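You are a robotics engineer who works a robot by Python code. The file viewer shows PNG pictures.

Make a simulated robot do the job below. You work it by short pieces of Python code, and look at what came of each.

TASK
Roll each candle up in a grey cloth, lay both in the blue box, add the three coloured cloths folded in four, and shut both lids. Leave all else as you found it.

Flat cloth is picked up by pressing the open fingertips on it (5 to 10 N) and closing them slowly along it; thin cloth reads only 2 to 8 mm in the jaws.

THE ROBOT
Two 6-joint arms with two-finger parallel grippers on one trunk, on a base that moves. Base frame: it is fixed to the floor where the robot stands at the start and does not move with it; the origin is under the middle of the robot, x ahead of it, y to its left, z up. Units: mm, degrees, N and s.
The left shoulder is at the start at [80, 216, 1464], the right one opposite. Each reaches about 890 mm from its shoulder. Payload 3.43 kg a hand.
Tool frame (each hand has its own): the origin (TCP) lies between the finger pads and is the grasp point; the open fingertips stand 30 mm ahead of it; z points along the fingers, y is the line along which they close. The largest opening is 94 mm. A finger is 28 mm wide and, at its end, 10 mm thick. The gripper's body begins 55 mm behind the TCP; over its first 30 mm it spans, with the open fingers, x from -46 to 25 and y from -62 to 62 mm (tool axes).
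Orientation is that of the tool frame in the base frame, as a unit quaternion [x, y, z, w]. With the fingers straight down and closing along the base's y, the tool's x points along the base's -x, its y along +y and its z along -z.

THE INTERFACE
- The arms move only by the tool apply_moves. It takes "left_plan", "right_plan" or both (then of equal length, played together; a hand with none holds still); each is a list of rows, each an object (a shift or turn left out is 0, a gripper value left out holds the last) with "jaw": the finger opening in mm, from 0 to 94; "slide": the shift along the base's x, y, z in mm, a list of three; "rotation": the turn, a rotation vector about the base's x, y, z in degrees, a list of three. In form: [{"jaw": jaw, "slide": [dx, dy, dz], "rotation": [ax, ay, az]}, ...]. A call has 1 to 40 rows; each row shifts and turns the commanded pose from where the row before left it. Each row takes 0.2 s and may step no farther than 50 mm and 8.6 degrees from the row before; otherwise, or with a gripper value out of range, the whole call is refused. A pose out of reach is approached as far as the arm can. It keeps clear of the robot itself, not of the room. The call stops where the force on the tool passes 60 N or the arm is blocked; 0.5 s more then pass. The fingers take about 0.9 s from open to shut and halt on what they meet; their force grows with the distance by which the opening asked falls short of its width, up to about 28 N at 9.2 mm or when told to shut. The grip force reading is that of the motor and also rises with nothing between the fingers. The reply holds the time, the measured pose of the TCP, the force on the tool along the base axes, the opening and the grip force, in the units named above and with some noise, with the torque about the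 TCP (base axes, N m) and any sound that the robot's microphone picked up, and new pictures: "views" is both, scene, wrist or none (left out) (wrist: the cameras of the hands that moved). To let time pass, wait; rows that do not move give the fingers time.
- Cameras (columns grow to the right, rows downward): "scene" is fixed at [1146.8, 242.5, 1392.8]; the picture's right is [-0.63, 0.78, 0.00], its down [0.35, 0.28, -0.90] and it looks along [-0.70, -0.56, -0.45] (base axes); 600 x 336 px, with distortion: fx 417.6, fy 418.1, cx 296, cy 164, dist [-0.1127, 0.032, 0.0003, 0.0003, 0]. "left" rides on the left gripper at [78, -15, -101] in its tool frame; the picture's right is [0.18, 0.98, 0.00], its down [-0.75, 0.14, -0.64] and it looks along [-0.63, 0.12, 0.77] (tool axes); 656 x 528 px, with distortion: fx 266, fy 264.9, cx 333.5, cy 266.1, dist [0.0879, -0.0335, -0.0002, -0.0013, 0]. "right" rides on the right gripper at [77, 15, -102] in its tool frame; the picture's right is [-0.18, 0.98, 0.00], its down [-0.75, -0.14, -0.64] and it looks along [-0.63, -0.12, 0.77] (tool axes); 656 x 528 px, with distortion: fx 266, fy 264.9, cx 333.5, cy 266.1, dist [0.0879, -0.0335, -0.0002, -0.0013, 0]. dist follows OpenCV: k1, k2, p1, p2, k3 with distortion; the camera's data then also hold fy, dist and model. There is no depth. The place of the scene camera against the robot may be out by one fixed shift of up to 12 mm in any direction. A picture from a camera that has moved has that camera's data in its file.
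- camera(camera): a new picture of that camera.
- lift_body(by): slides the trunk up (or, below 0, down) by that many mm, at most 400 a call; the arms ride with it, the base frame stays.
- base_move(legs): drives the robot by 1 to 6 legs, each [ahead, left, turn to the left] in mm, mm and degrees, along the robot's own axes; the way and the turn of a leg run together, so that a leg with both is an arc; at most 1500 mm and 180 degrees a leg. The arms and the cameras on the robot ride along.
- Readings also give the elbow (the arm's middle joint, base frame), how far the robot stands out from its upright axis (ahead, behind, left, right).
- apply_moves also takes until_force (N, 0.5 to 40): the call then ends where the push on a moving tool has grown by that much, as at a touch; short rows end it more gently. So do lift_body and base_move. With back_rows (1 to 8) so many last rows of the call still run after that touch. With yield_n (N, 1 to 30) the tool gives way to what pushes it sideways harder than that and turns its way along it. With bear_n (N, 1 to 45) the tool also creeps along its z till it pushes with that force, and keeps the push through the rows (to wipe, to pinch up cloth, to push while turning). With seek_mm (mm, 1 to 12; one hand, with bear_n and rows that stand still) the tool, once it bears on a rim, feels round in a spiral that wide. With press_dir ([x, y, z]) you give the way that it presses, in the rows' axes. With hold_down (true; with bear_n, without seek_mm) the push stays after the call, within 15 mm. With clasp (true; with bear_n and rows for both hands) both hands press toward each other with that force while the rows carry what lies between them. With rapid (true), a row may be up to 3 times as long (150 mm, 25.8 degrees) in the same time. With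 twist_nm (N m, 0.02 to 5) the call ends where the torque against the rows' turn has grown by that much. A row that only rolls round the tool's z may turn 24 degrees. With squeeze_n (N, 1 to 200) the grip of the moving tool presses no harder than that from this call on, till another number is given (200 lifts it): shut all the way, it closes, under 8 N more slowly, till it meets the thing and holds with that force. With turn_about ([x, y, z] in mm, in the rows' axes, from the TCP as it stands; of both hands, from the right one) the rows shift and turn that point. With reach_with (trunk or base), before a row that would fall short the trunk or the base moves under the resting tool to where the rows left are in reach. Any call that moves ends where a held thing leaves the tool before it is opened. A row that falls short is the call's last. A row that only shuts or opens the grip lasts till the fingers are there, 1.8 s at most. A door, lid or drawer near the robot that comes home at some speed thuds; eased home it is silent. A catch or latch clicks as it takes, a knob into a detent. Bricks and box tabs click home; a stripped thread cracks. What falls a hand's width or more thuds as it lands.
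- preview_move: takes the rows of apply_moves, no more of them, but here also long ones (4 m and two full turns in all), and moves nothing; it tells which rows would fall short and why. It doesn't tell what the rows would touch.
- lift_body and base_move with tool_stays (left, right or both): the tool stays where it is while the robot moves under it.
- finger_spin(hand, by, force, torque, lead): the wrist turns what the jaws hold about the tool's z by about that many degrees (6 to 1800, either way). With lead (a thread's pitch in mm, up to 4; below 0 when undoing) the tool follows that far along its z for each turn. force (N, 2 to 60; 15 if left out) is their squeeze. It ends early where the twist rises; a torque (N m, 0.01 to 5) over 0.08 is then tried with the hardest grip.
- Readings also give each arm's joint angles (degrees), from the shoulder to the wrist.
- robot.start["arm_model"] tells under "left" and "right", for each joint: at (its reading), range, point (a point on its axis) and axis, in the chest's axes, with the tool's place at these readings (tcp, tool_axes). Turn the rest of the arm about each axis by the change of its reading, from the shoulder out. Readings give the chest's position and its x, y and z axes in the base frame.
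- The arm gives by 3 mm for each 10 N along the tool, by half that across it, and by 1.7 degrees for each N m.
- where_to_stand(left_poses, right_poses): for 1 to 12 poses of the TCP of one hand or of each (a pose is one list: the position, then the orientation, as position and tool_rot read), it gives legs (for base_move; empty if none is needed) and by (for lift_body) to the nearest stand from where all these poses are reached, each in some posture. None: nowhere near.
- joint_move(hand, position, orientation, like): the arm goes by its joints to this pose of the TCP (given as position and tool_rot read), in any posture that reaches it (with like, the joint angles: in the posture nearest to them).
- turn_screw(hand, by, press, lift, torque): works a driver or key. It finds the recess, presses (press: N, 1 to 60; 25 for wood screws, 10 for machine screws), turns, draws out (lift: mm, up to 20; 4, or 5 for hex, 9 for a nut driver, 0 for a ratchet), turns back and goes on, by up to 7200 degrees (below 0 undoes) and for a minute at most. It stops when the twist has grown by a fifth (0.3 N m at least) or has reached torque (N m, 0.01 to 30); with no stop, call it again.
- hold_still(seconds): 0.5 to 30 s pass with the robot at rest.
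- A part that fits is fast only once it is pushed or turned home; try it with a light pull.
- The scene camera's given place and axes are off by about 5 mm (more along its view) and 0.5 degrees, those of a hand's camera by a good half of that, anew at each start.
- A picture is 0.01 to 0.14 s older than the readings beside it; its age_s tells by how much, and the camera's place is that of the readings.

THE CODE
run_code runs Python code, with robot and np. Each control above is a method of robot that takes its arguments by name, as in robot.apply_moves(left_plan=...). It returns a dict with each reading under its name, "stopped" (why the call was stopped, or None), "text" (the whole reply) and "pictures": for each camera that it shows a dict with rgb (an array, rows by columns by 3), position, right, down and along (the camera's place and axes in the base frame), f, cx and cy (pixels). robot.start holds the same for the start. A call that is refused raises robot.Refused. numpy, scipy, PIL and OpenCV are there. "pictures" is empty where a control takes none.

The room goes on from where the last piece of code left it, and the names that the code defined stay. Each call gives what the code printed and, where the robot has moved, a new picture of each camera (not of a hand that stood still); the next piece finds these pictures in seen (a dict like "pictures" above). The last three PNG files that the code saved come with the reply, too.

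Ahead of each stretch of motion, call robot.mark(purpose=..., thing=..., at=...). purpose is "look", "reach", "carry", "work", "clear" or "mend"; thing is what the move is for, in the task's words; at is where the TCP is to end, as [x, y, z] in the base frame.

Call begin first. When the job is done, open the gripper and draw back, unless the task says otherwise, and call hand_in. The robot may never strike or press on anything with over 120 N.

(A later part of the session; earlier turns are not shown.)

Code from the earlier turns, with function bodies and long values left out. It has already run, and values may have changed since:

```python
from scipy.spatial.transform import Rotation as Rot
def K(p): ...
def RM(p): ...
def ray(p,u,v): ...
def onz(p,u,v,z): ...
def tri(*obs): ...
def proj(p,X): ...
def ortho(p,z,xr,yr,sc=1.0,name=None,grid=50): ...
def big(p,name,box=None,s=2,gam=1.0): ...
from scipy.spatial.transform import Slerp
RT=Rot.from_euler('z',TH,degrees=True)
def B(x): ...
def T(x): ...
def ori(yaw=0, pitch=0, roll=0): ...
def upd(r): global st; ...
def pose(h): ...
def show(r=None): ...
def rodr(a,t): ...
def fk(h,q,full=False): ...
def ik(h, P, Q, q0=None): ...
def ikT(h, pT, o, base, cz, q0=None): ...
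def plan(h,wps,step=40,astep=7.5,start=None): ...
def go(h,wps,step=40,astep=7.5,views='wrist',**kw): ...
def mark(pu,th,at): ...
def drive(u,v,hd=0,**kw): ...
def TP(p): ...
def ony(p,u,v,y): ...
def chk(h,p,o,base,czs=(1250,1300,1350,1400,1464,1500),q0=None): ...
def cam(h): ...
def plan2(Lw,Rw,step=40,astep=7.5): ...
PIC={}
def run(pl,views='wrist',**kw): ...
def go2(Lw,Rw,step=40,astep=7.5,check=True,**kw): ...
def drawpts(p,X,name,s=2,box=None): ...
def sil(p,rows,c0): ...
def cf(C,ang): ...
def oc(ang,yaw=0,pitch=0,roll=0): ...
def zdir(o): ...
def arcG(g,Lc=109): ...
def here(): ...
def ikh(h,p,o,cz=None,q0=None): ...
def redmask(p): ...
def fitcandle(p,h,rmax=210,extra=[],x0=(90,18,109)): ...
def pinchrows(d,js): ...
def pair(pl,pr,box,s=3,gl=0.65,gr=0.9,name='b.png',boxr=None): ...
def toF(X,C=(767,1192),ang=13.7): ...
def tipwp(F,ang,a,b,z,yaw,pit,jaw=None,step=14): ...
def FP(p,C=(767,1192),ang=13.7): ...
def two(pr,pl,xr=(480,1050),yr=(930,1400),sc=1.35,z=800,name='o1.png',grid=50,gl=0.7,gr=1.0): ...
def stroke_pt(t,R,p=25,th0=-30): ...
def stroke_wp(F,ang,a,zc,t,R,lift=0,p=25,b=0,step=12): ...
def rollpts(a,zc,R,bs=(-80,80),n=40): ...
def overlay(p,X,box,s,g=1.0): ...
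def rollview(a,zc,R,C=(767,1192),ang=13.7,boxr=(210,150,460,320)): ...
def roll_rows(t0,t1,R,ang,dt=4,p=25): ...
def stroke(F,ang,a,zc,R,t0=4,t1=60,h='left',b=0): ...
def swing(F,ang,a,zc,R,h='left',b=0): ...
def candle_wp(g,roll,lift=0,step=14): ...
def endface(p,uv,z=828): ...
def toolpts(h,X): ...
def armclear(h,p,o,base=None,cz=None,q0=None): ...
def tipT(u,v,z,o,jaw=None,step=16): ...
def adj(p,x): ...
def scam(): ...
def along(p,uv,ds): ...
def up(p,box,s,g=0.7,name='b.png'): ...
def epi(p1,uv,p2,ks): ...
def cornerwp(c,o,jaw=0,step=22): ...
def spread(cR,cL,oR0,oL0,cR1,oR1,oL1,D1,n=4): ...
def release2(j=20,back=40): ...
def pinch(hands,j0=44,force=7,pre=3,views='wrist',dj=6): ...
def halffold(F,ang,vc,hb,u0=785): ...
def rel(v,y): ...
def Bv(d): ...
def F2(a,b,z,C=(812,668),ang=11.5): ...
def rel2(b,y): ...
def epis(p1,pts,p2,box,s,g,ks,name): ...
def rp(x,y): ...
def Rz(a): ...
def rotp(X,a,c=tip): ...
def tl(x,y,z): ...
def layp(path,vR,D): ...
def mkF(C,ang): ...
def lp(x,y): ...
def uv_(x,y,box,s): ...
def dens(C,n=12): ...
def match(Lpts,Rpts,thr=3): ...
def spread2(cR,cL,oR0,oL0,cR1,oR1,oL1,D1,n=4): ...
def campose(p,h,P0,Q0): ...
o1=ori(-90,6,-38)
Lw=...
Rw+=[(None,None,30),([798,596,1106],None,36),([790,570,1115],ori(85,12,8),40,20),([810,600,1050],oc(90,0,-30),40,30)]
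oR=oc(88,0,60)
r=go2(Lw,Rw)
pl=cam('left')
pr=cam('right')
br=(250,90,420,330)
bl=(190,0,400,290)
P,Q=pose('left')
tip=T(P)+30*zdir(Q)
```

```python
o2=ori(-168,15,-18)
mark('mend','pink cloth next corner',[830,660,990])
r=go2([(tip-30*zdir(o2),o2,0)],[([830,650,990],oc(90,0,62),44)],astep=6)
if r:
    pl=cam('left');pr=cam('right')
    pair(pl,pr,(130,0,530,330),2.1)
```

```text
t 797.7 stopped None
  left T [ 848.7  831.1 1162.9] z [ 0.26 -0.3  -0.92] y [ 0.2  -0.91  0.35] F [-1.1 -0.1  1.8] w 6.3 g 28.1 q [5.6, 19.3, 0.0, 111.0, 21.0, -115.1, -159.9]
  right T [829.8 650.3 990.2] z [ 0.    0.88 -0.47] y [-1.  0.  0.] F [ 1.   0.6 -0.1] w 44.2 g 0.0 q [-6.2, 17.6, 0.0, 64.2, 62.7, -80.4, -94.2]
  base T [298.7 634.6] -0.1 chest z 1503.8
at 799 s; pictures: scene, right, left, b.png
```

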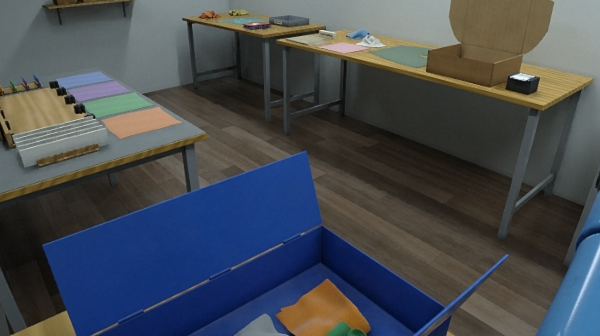

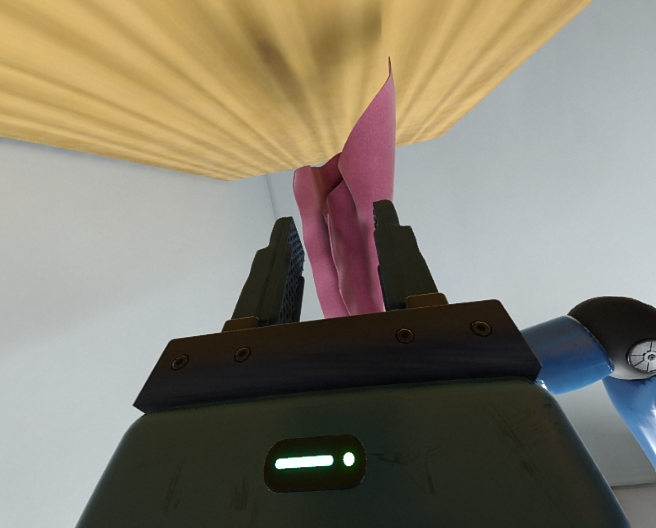

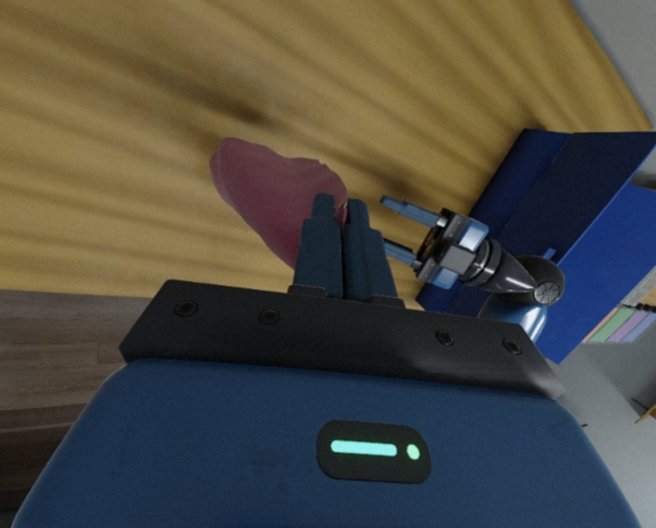

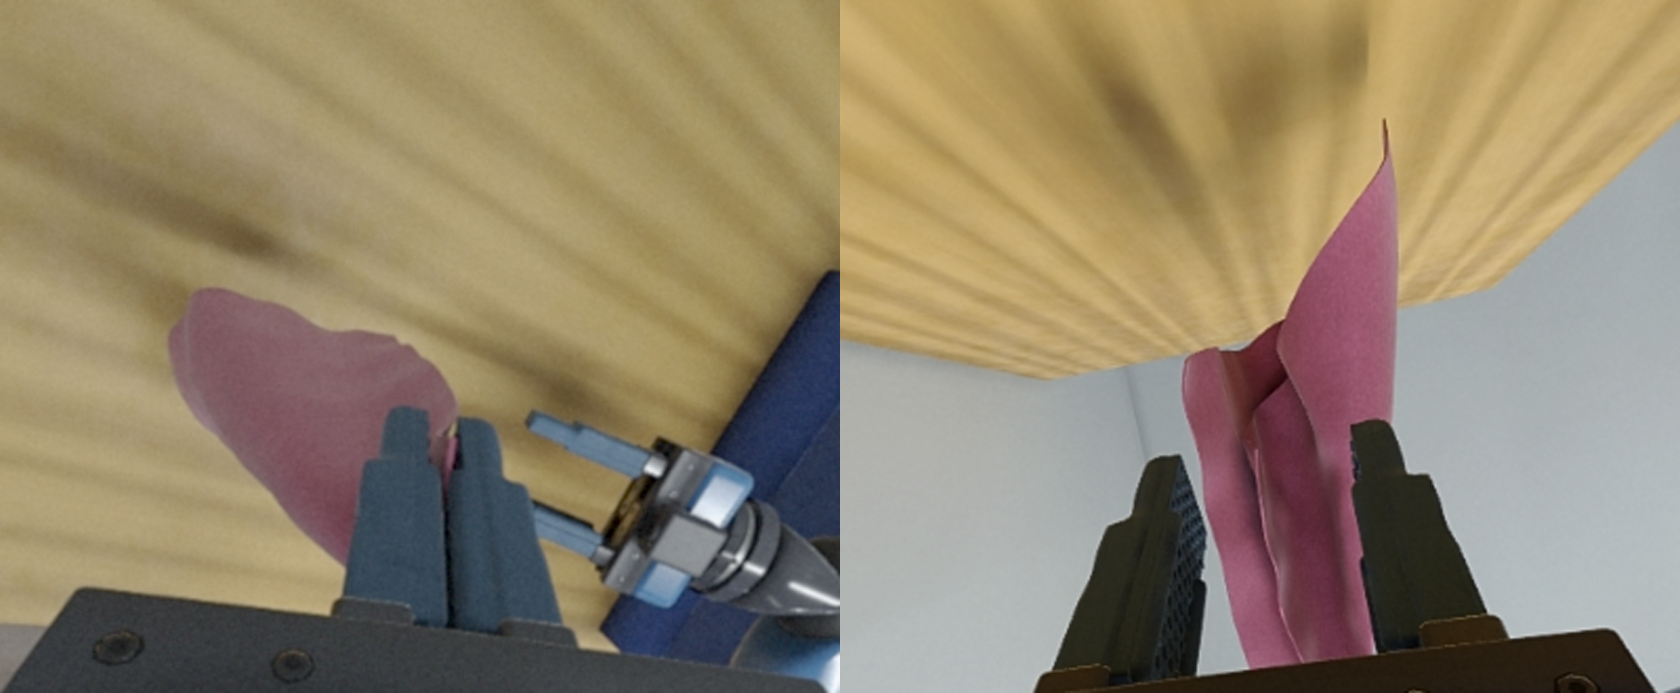

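```python
pl=cam('left');pr=cam('right');prA=pr
br=(270,45,420,330);bl=(195,120,400,290)
up(pr,br,4.5,0.8,'r.png');up(pl,bl,5,0.55,'l.png')
P,Q=pose('left');tip=T(P)+30*zdir(Q);print(tip)
for nm,pt in dict(c1=(310,166),c1b=(294,171),c2=(329,214),c2b=(327,196),low=(389,57)).items():
    o,d=ray(pr,*pt)
    print(nm,[((o+d*(v-o[1])/d[1]).round().tolist(),round(np.linalg.norm(o+d*(v-o[1])/d[1]-tip))) for v in (720,750,780,810,840)])
```

```text
[ 856.38300215  822.10396992 1135.32177696]
c1 [([844.0, 720.0, 936.0], 224), ([848.0, 750.0, 931.0], 217), ([853.0, 780.0, 926.0], 214), ([857.0, 810.0, 921.0], 215), ([862.0, 840.0, 915.0], 221)]
c1b [([856.0, 720.0, 937.0], 223), ([862.0, 750.0, 932.0], 215), ([868.0, 780.0, 927.0], 213), ([875.0, 810.0, 922.0], 214), ([881.0, 840.0, 917.0], 220)]
c2 [([836.0, 720.0, 970.0], 195), ([840.0, 750.0, 971.0], 181), ([843.0, 780.0, 971.0], 171), ([846.0, 810.0, 971.0], 165), ([850.0, 840.0, 971.0], 166)]
c2b [([836.0, 720.0, 958.0], 206), ([839.0, 750.0, 956.0], 194), ([842.0, 780.0, 954.0], 187), ([845.0, 810.0, 952.0], 184), ([848.0, 840.0, 950.0], 186)]
low [([784.0, 720.0, 884.0], 281), ([779.0, 750.0, 871.0], 285), ([774.0, 780.0, 858.0], 293), ([769.0, 810.0, 845.0], 304), ([765.0, 840.0, 832.0], 318)]
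at 799 s; pictures: r.png, l.png
```

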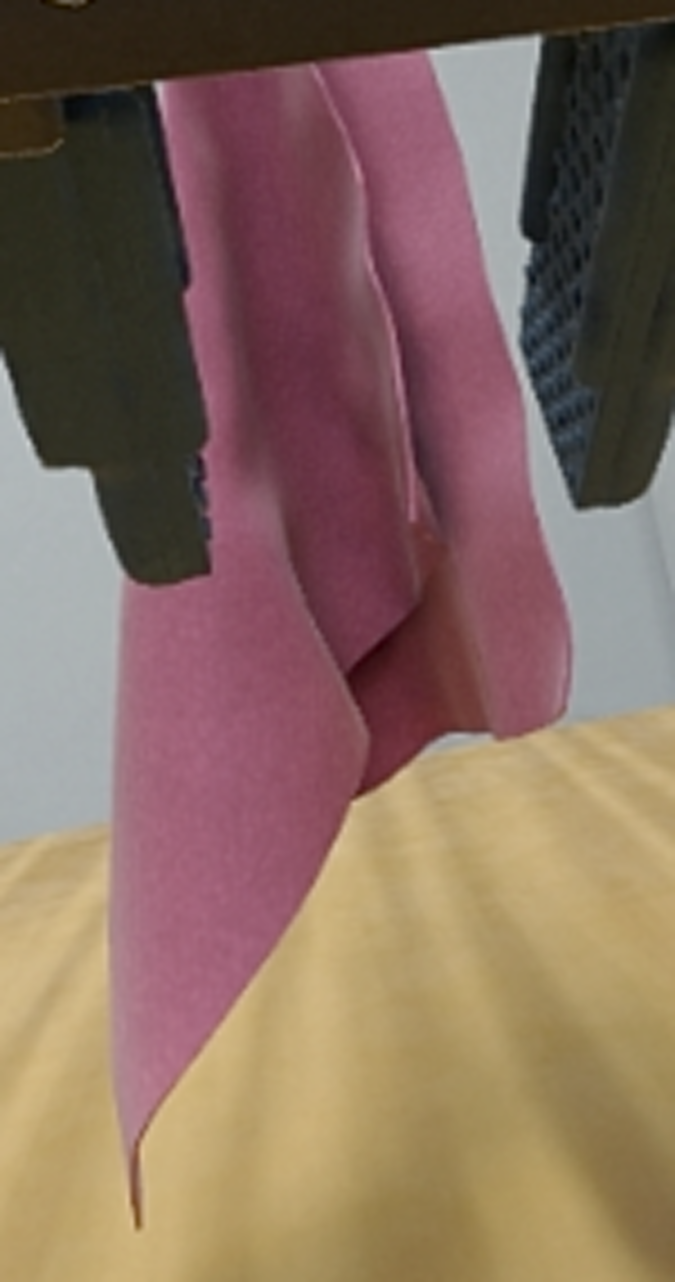

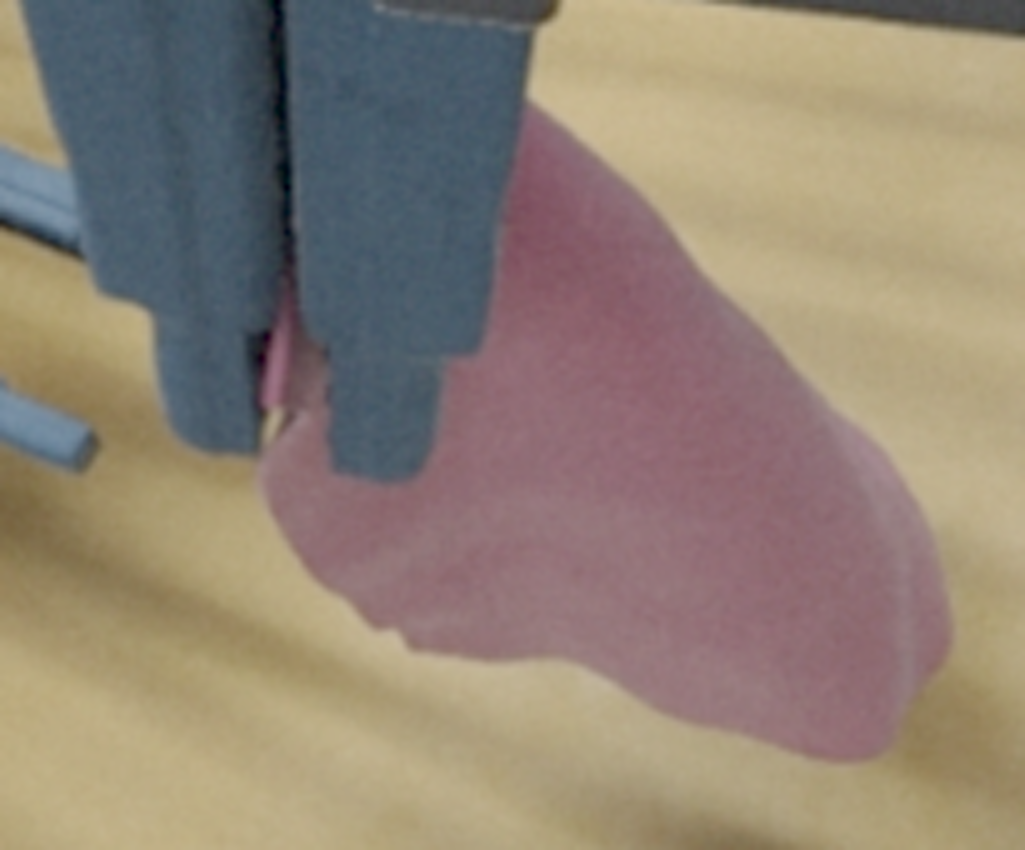

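```python
oR=oc(90,0,62)
r=go2(None,[(np.array([836,682,1004.])-30*zdir(oR),oR,30,20)])
pr=cam('right')
br2=(260,5,420,305)
up(pr,br2,4.5,0.8,'r.png')
```

```text
t 799.7 stopped None
  left T [ 849.4  830.9 1162.9] z [ 0.26 -0.3  -0.92] y [ 0.2  -0.91  0.36] F [-0.9 -0.1  2.2] w 6.3 g 27.5 q [5.6, 19.4, 0.0, 110.9, 21.0, -115.1, -159.8]
  right T [ 836.8  655.7 1017.9] z [-0.    0.88 -0.47] y [-1. -0. -0.] F [ 1.8  0.8 -0.2] w 30.1 g 0.0 q [-6.7, 18.1, 0.0, 68.3, 62.5, -82.4, -90.3]
  base T [298.7 634.6] -0.1 chest z 1503.8
at 800 s; pictures: scene, right, r.png
```

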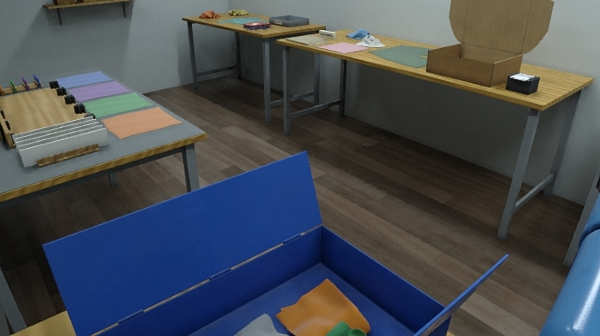

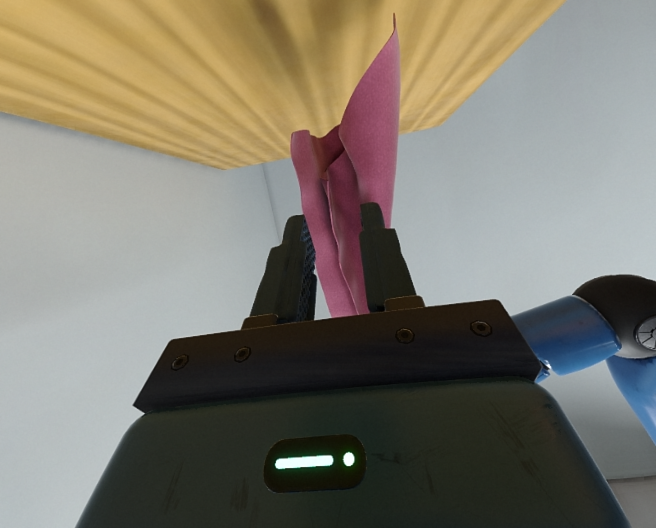

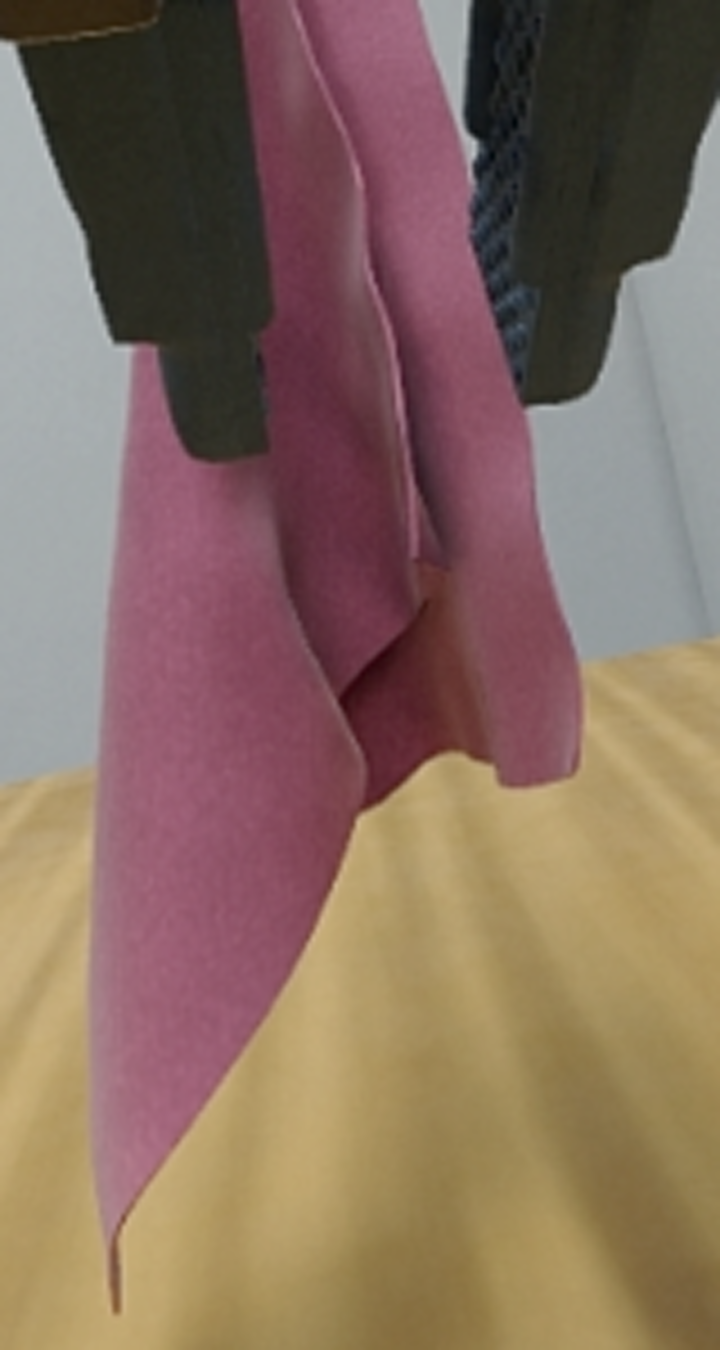

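```python
show()
for nm,a,b in [('front',(412,520),(416,560)),('front2',(419,598),(419,615)),('bend',(362,185),(361,185)),('back',(565,715),(573,776)),('back2',(495,738),(498,783)),('low',(138,1228),(117,1312))]:
    X,e=tri((prA,*uv_(*a,br,4.5)),(pr,*uv_(*b,br2,4.5)));print(nm,X,e,round(np.linalg.norm(X-tip)))
up(prA,(300,160,360,260),10,0.9,'l.png');up(pr,(300,125,360,225),10,0.9,'r.png')
```

```text
t 799.7 stopped None
  left T [ 849.4  830.9 1162.9] z [ 0.26 -0.3  -0.92] y [ 0.2  -0.91  0.36] F [-0.9 -0.1  2.2] w 6.3 g 27.5 q [5.6, 19.4, 0.0, 110.9, 21.0, -115.1, -159.8]
  right T [ 836.8  655.7 1017.9] z [-0.    0.88 -0.47] y [-1. -0. -0.] F [ 1.8  0.8 -0.2] w 30.1 g 0.0 q [-6.7, 18.1, 0.0, 68.3, 62.5, -82.4, -90.3]
  base T [298.7 634.6] -0.1 chest z 1503.8
front [844.  775.3 970.3] [0.5, 0.5] 172
front2 [848.5 833.9 951.4] [0.2, 0.2] 184
bend [ 848.4  804.2 1051.9] [0.0, 0.0] 86
back [866.8 772.7 928.2] [0.0, 0.0] 213
back2 [856.4 802.  921.4] [0.1, 0.1] 215
low [767.9 818.8 840.5] [0.3, 0.3] 308
at 800 s; pictures: l.png, r.png
```

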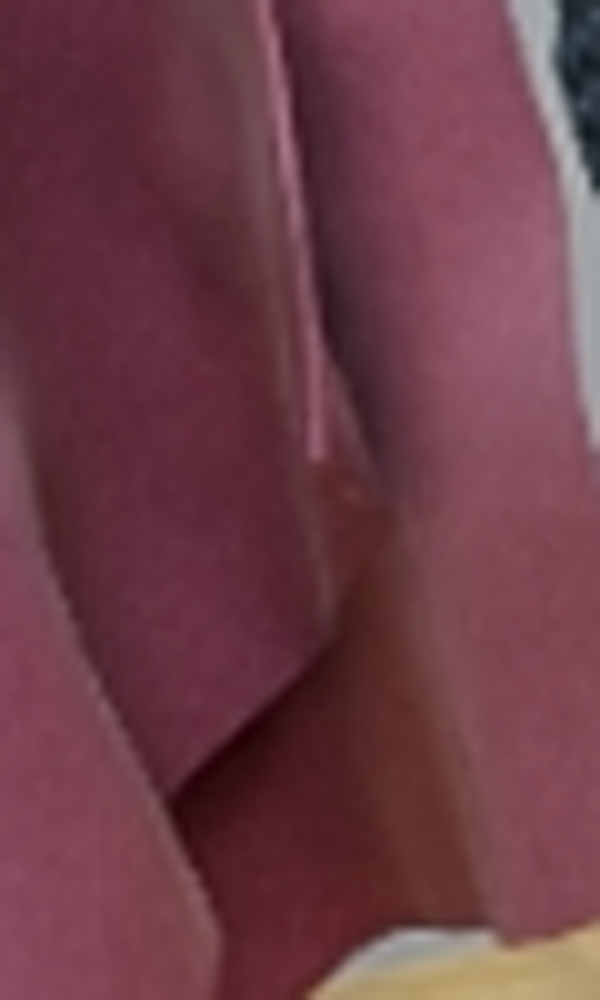

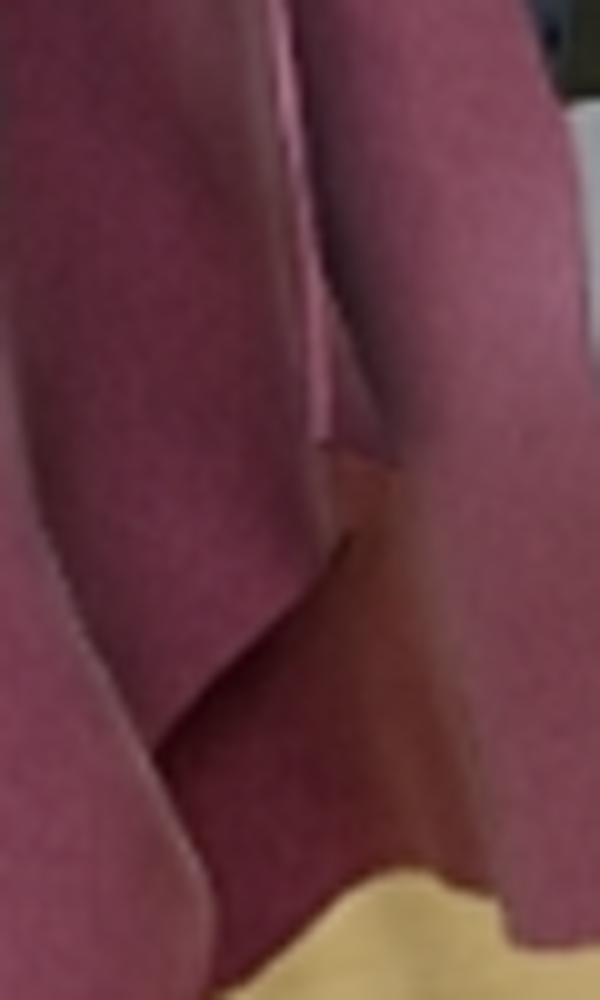

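```python
b1=(300,160,360,260);b2=(300,125,360,225)
for nm,a,b in [('c',(318,460),(320,440)),('flap',(395,510),(400,468)),('bend',(333,630),(335,560))]:
    X,e=tri((prA,*uv_(*a,b1,10)),(pr,*uv_(*b,b2,10)));print(nm,X,e,round(np.linalg.norm(X-tip)))
# back sheet's free edge, by epipolar match
A=dens(np.array([uv_(x,y,br,4.5) for x,y in [(565,715),(570,630),(535,540),(525,400),(490,300),(460,150),(430,50)]]),10)
for q in [(580,690),(540,550),(527,420)]:
    res=[tri((prA,*a),(pr,*uv_(*q,br2,4.5))) for a in A];e=np.array([x[1][0] for x in res]);i=np.argsort(e)[:3];print(q,[(res[k][0].round().tolist(),float(e[k])) for k in i])
for pt in [(535,520),(527,420),(416,560),(408,430),(385,320)]:
    o,d=ray(pr,*uv_(*pt,br2,4.5));print(pt,[(o+d*(v-o[1])/d[1]).round().tolist() for v in (775,790,805)])
```

```text
c [844.6 782.  969.9] [0.2, 0.2] 171
flap [854.  803.9 963.7] [0.0, 0.0] 173
bend [849.7 842.9 950.7] [0.1, 0.1] 186
(580, 690) [([869.0, 761.0, 945.0], 0.2), ([871.0, 775.0, 942.0], 0.2), ([878.0, 807.0, 935.0], 0.3)]
(540, 550) [([875.0, 804.0, 964.0], 0.1), ([869.0, 776.0, 968.0], 0.1), ([864.0, 753.0, 971.0], 0.2)]
(527, 420) [([870.0, 771.0, 993.0], 0.0), ([875.0, 790.0, 992.0], 0.4), ([866.0, 753.0, 993.0], 0.4)]
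(535, 520) [[869.0, 775.0, 974.0], [872.0, 790.0, 972.0], [875.0, 805.0, 971.0]]
(527, 420) [[871.0, 775.0, 993.0], [874.0, 790.0, 993.0], [877.0, 805.0, 992.0]]
(416, 560) [[844.0, 775.0, 970.0], [846.0, 790.0, 969.0], [847.0, 805.0, 967.0]]
(408, 430) [[847.0, 775.0, 995.0], [849.0, 790.0, 995.0], [850.0, 805.0, 995.0]]
(385, 320) [[846.0, 775.0, 1017.0], [847.0, 790.0, 1018.0], [849.0, 805.0, 1020.0]]
at 800 s; pictures: none, as the robot has not moved
```

```python
tR=np.array([842,802,979.])
mark('mend','pink cloth next corner',tR-30*zdir(oR))
r=go2(None,[(tR-(30+45)*zdir(oR),oR,26,30)])
up(PIC['right'],(260,60,420,305),4.5,0.8,'l.png')
r=go2(None,[(tR-30*zdir(oR),oR,26,12)])
up(PIC['right'],(260,60,420,305),4.5,0.8,'r.png')
```

```text
t 800.8 stopped None
  left T [ 849.4  831.2 1162.9] z [ 0.26 -0.3  -0.92] y [ 0.2  -0.91  0.36] F [-0.8 -0.4  1.8] w 6.3 g 27.7 q [5.6, 19.4, 0.0, 110.9, 21.0, -115.1, -159.8]
  right T [ 841.   736.  1013.8] z [ 0.    0.88 -0.47] y [-1.  0. -0.] F [ 0.2 -0.5  0.3] w 26.2 g 0.1 q [-16.2, 21.9, 0.0, 61.7, 62.8, -72.5, -88.0]
  base T [298.7 634.7] -0.1 chest z 1503.8
t 802.0 stopped None
  left T [ 849.7  831.4 1162.7] z [ 0.26 -0.3  -0.92] y [ 0.2  -0.91  0.36] F [-0.8 -0.6  1.5] w 6.3 g 27.7 q [5.6, 19.4, 0.0, 110.9, 20.9, -115.0, -159.8]
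  right T [842.5 775.6 993.3] z [-0.01  0.88 -0.47] y [-1.   -0.01  0.01] F [1.4 1.  0.3] w 26.2 g 0.0 q [-20.5, 26.7, 0.0, 50.6, 64.7, -66.4, -92.1]
  base T [298.7 634.6] -0.1 chest z 1503.8
at 803 s; pictures: scene, right, l.png, r.png
```

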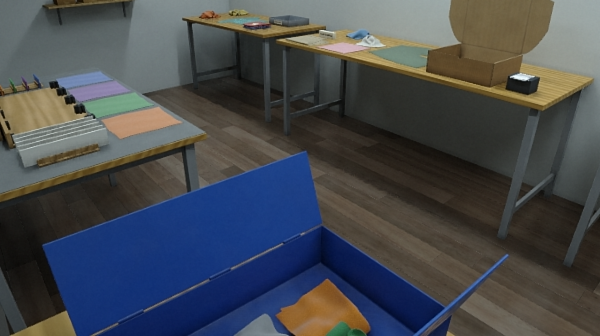

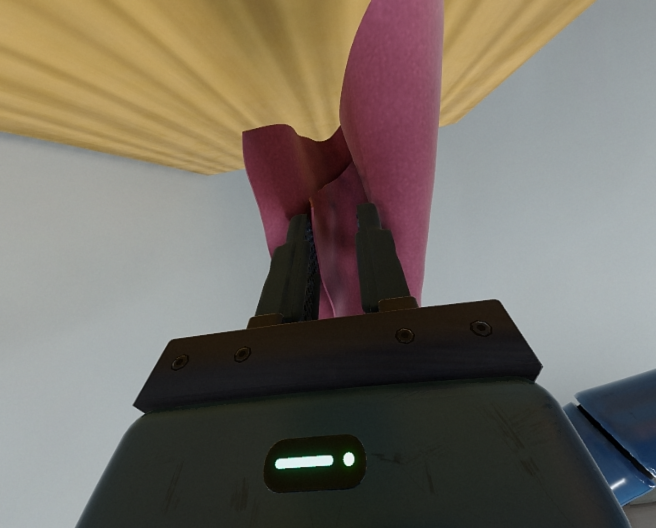

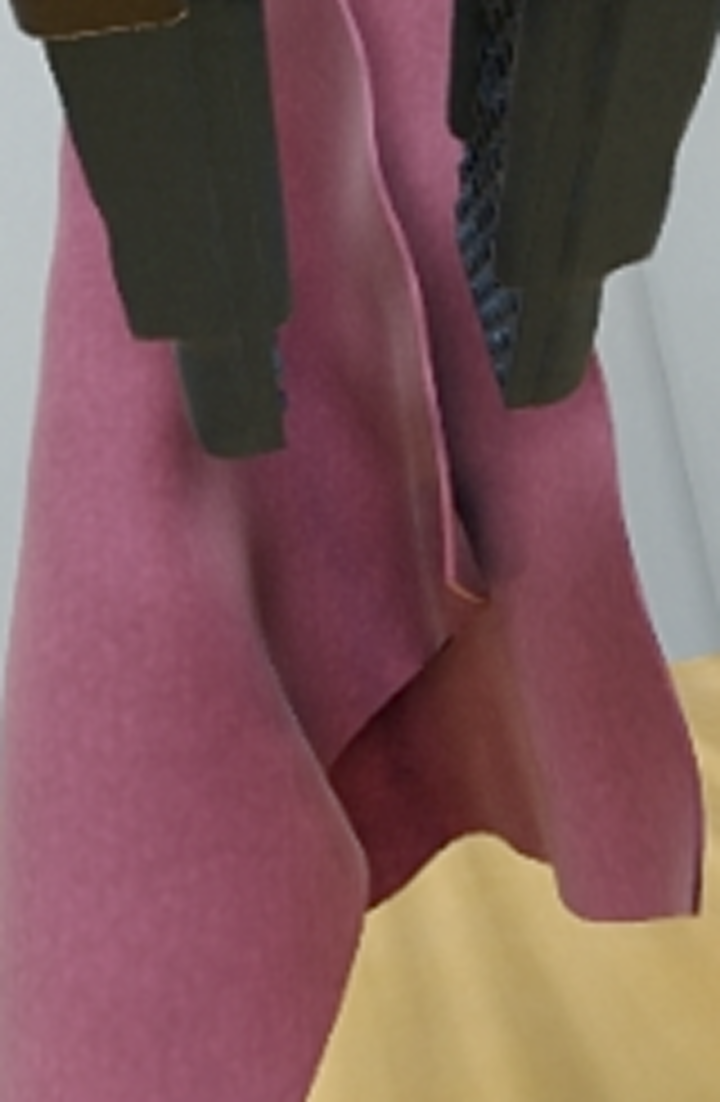

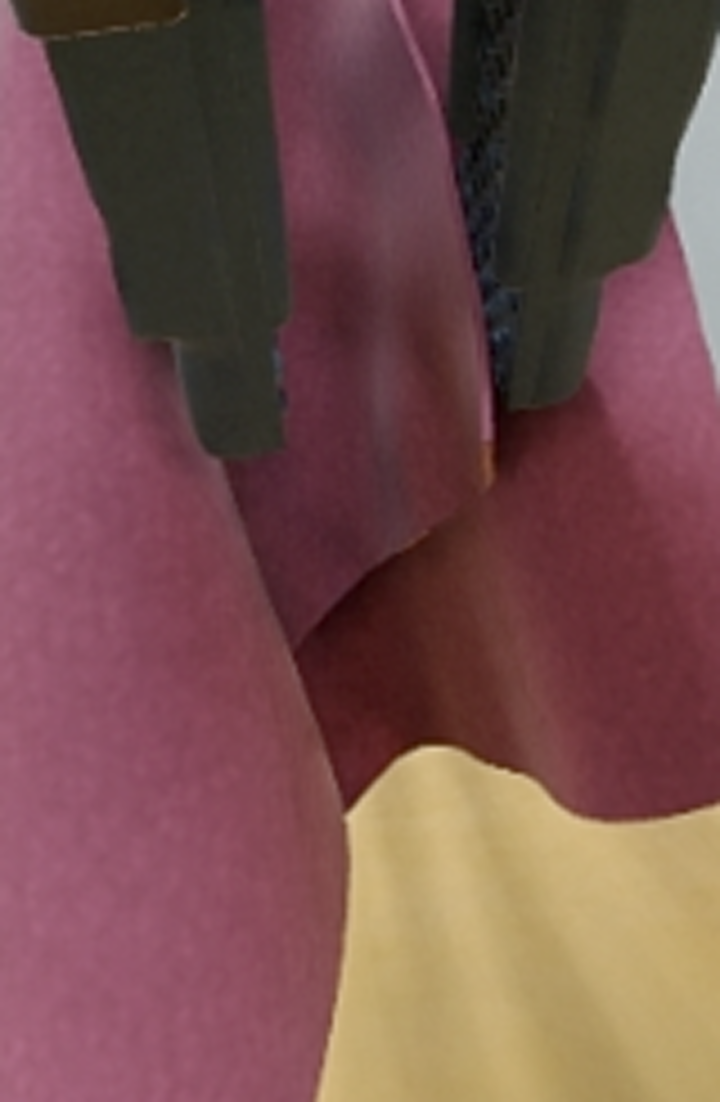

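```python
tR=np.array([849,807,975.])
r=go2(None,[(tR-30*zdir(oR),oR,14,12),(None,None,0),(None,None,0),(None,None,0)])
pl=cam('left')
pair(pl,PIC['right'],(180,60,480,320),2.8)
```

```text
t 805.4 stopped None
  left T [ 849.5  831.  1162.9] z [ 0.26 -0.3  -0.92] y [ 0.2  -0.91  0.36] F [-0.8 -0.9  1.5] w 6.3 g 28.0 q [5.6, 19.4, 0.0, 110.9, 21.0, -115.1, -159.8]
  right T [848.5 779.7 989.2] z [ 0.01  0.88 -0.47] y [-1.    0.   -0.01] F [0.8 0.1 0.7] w 1.9 g 28.3 q [-20.8, 28.2, 0.0, 47.1, 65.6, -64.6, -94.2]
  base T [298.7 634.6] -0.1 chest z 1503.8
at 806 s; pictures: scene, right, b.png
```

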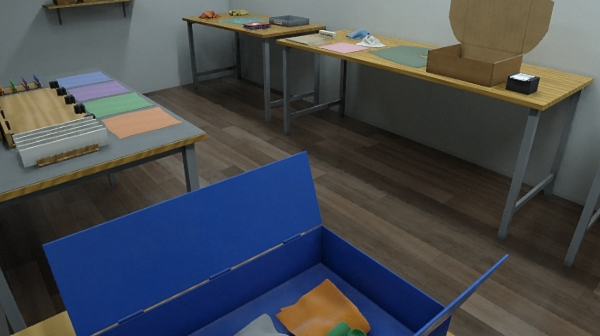

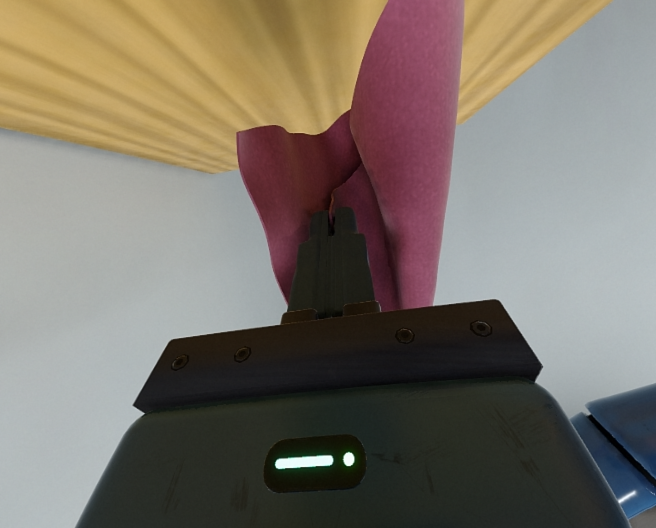

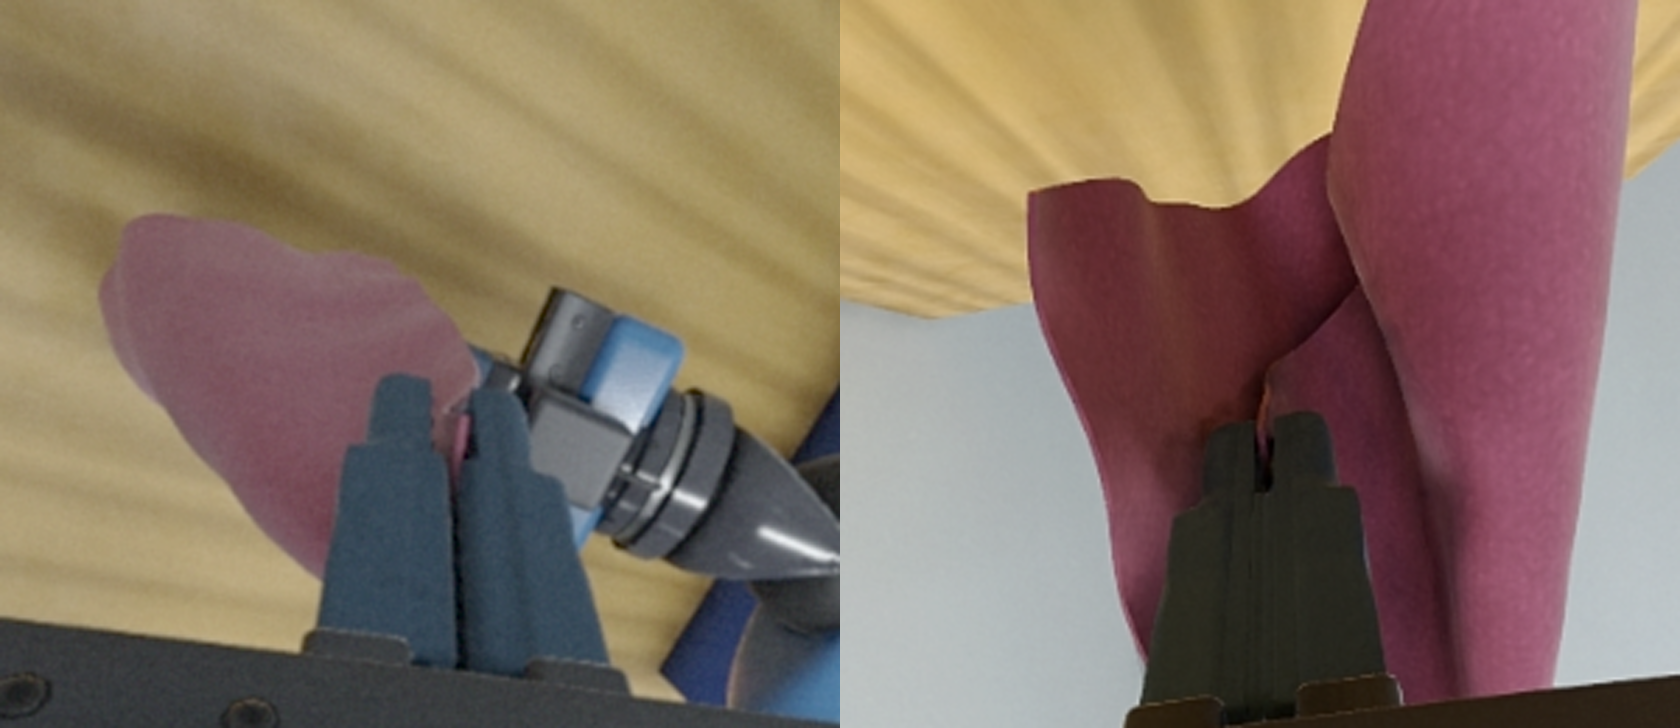

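```python
def spreadM(cR,cL,oR0,oL0,cL1,oR1,oL1,D1,n=5):
    sl=Slerp([0,1],Rot.concatenate([oL0,oL1]));sr=Slerp([0,1],Rot.concatenate([oR0,oR1]))
    d0=(cR-cL)/np.linalg.norm(cL-cR);d1=np.array([0,-1.,0]);Lw=[];Rw=[];D0=np.linalg.norm(cL-cR)
    for k in range(1,n+1):
        s_=k/n;d=d0*(1-s_)+d1*s_;d/=np.linalg.norm(d);c=cL+(np.array(cL1)-cL)*s_**1.5
        Dk=D0+(D1-D0)*s_-6*np.sin(np.pi*s_)
        Lw.append(cornerwp(c,sl(s_)));Rw.append(cornerwp(c+d*Dk,sr(s_)))
    return Lw,Rw
PR,QR=pose('right');PL,QL=pose('left')
cR=T(PR)+(RT.inv()*QR).apply([-14,0,30]);cL=T(PL)+(RT.inv()*QL).apply([-14,0,30]);print(cR,cL,np.linalg.norm(cR-cL))
Lw,Rw=spreadM(cR,cL,QR,QL,[850,735,1075],ori(90,8,15),ori(-90,8,-12),172)
mark('mend','pink cloth (spread again)',Rw[-1][0])
r=go2(Lw,Rw,astep=8)
if r: pair(PIC['left'],PIC['right'],(130,0,530,330),2.1)
```

```text
[848.69129    812.72947976 987.47469071] [ 843.94553047  818.13347358 1132.92869772] 145.63170512379918
t 809.6 stopped None
  left T [ 845.2  754.9 1100.9] z [ 0.14 -0.2  -0.97] y [0.99 0.03 0.14] F [-1.2 -1.5  1.3] w 6.3 g 28.4 q [-7.1, 18.3, 0.0, 102.0, 11.4, -110.3, -77.4]
  right T [ 845.9  541.7 1100.3] z [ 0.14  0.26 -0.96] y [-0.99  0.04 -0.14] F [ 0.1 -0.6  0.5] w 1.9 g 28.0 q [-8.9, 18.4, 0.0, 101.2, 14.3, -108.4, -73.9]
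  base T [298.7 634.6] -0.1 chest z 1503.8
at 810 s; pictures: scene, right, left, b.png
```

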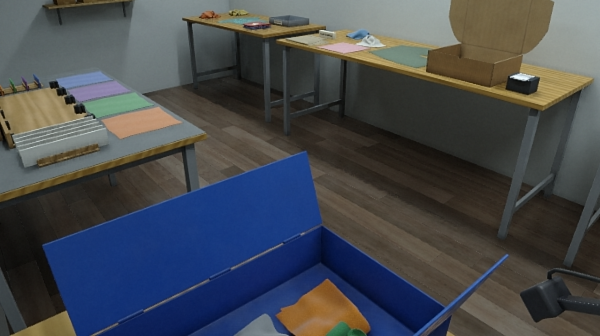

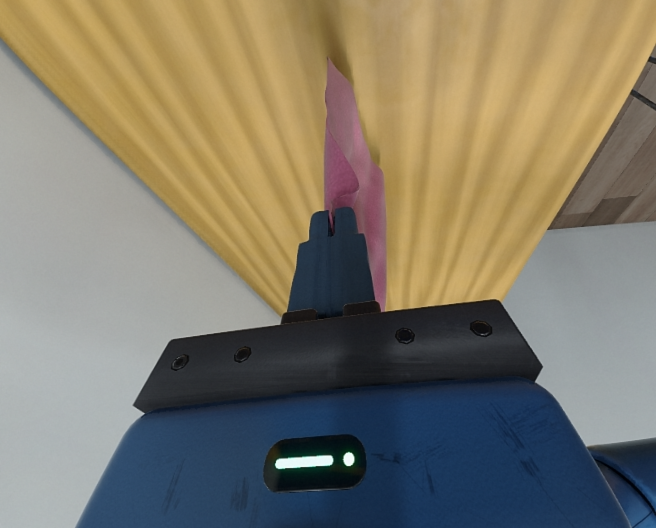

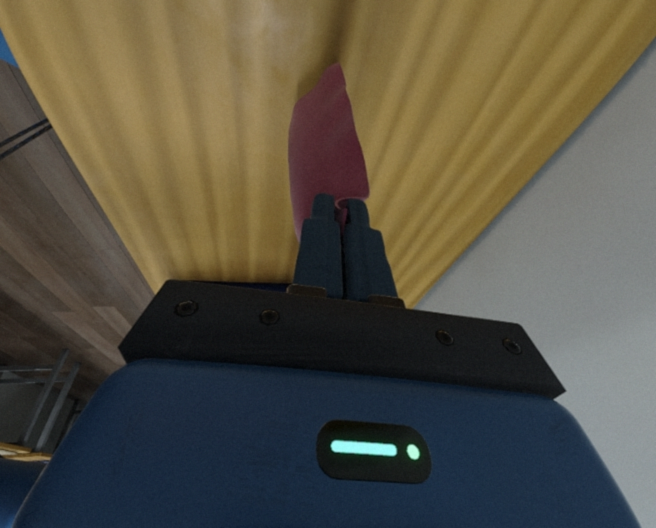

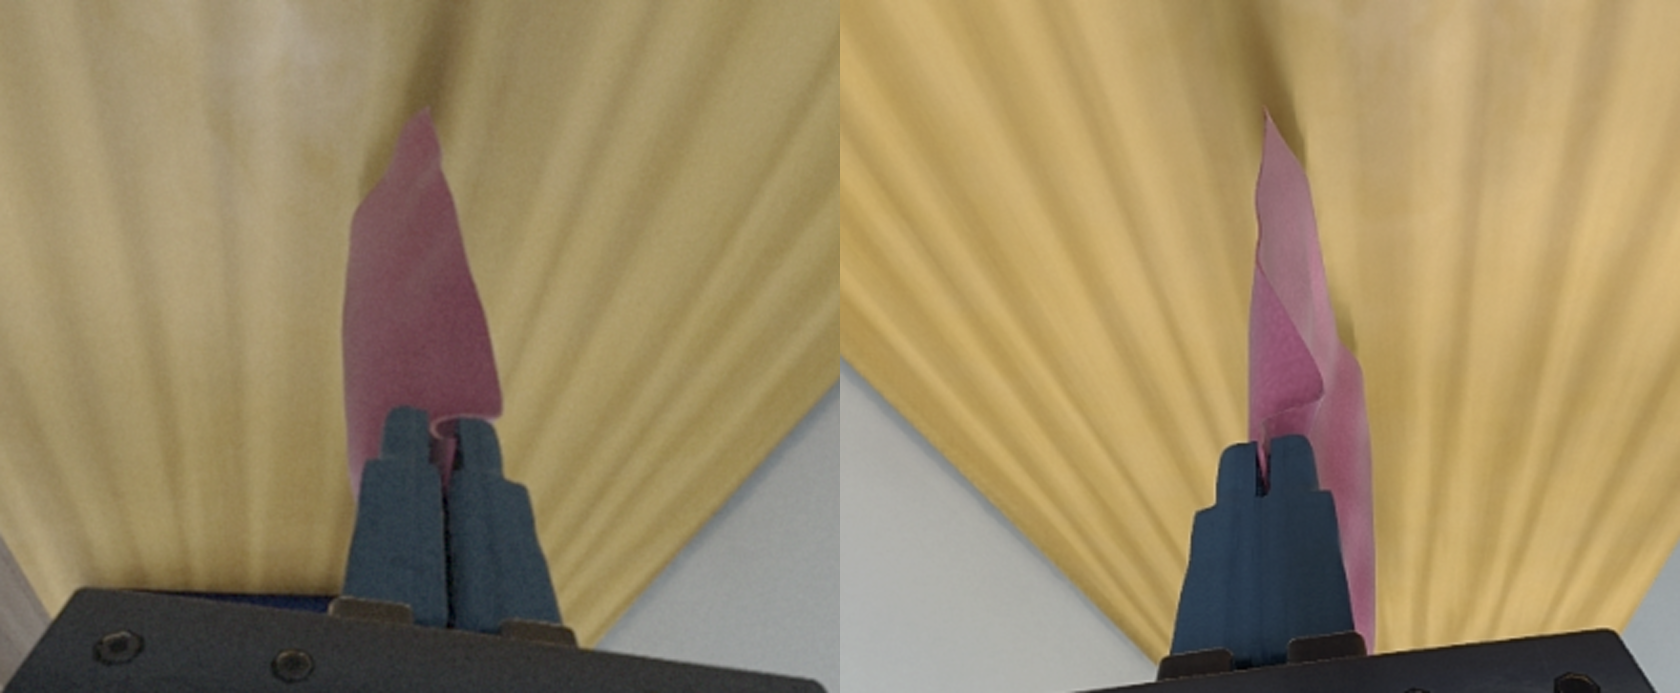

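```python
path=[(850,0,1035,8),(822,0,985,10),(775,0,930,16),(720,0,880,24),(670,0,843,32),(640,0,822,38),(628,0,813,40)]
Lw,Rw=layp(path,558,174)
mark('mend','pink cloth (lay flat again)',Rw[-1][0])
r=go2(Lw,Rw,astep=6)
if r:
    pair(PIC['left'],PIC['right'],(130,0,530,330),2.1,name='c.png')
    r=release2(18,34)
    mark('reach','pink cloth middle line',[725,570,935])
    r=go2([([725,725,935],ori(-90,4),44)],[([725,570,935],ori(90,4),44)],astep=8.4)
    pl,pr=PIC['left'],PIC['right']
    two(pr,pl,(570,900),(480,820),2.4,802,grid=20)
```

```text
t 816.1 stopped None
  left T [608.1 749.3 833.7] z [ 0.64 -0.11 -0.76] y [0.77 0.08 0.63] F [-1.6 -0.3  2.1] w 6.3 g 27.7 q [-38.3, -28.3, 0.0, 91.2, -36.3, -31.2, -23.2]
  right T [609.4 541.  833.9] z [ 0.64  0.16 -0.75] y [-0.77  0.13 -0.63] F [-0.3 -1.3  5.2] w 2.1 g 27.9 q [-41.4, -27.3, 0.0, 90.2, -37.5, -30.1, -17.0]
  base T [298.7 634.6] -0.1 chest z 1503.9
t 817.7 stopped None
  left T [587.2 753.3 860. ] z [ 0.64 -0.11 -0.76] y [0.77 0.09 0.63] F [-1.8  0.7  0.1] w 18.3 g 0.1 q [-43.9, -32.9, 0.0, 98.8, -37.4, -36.9, -18.7]
  right T [587.1 535.  857.8] z [ 0.64  0.16 -0.75] y [-0.77  0.13 -0.63] F [ 0.7 -0.5  0.4] w 18.1 g 0.1 q [-47.0, -31.9, 0.0, 97.5, -38.6, -35.7, -12.7]
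  base T [298.7 634.6] -0.1 chest z 1503.7
t 819.2 stopped None
  left T [724.  725.3 935. ] z [ 0.07 -0.   -1.  ] y [1.   0.   0.07] F [-0.9  0.3  1.1] w 44.2 g 0.0 q [-20.6, -0.2, 0.0, 96.5, -1.2, -92.6, -69.6]
  right T [724.8 570.5 935.5] z [ 0.07  0.   -1.  ] y [-1.   -0.01 -0.07] F [ 1.1 -1.5 -0.6] w 44.1 g 0.0 q [-24.3, 1.4, 0.0, 94.8, -1.6, -92.5, -66.0]
  base T [298.8 634.6] -0.1 chest z 1503.8
at 819 s; pictures: scene, right, left, c.png, o1.png
```

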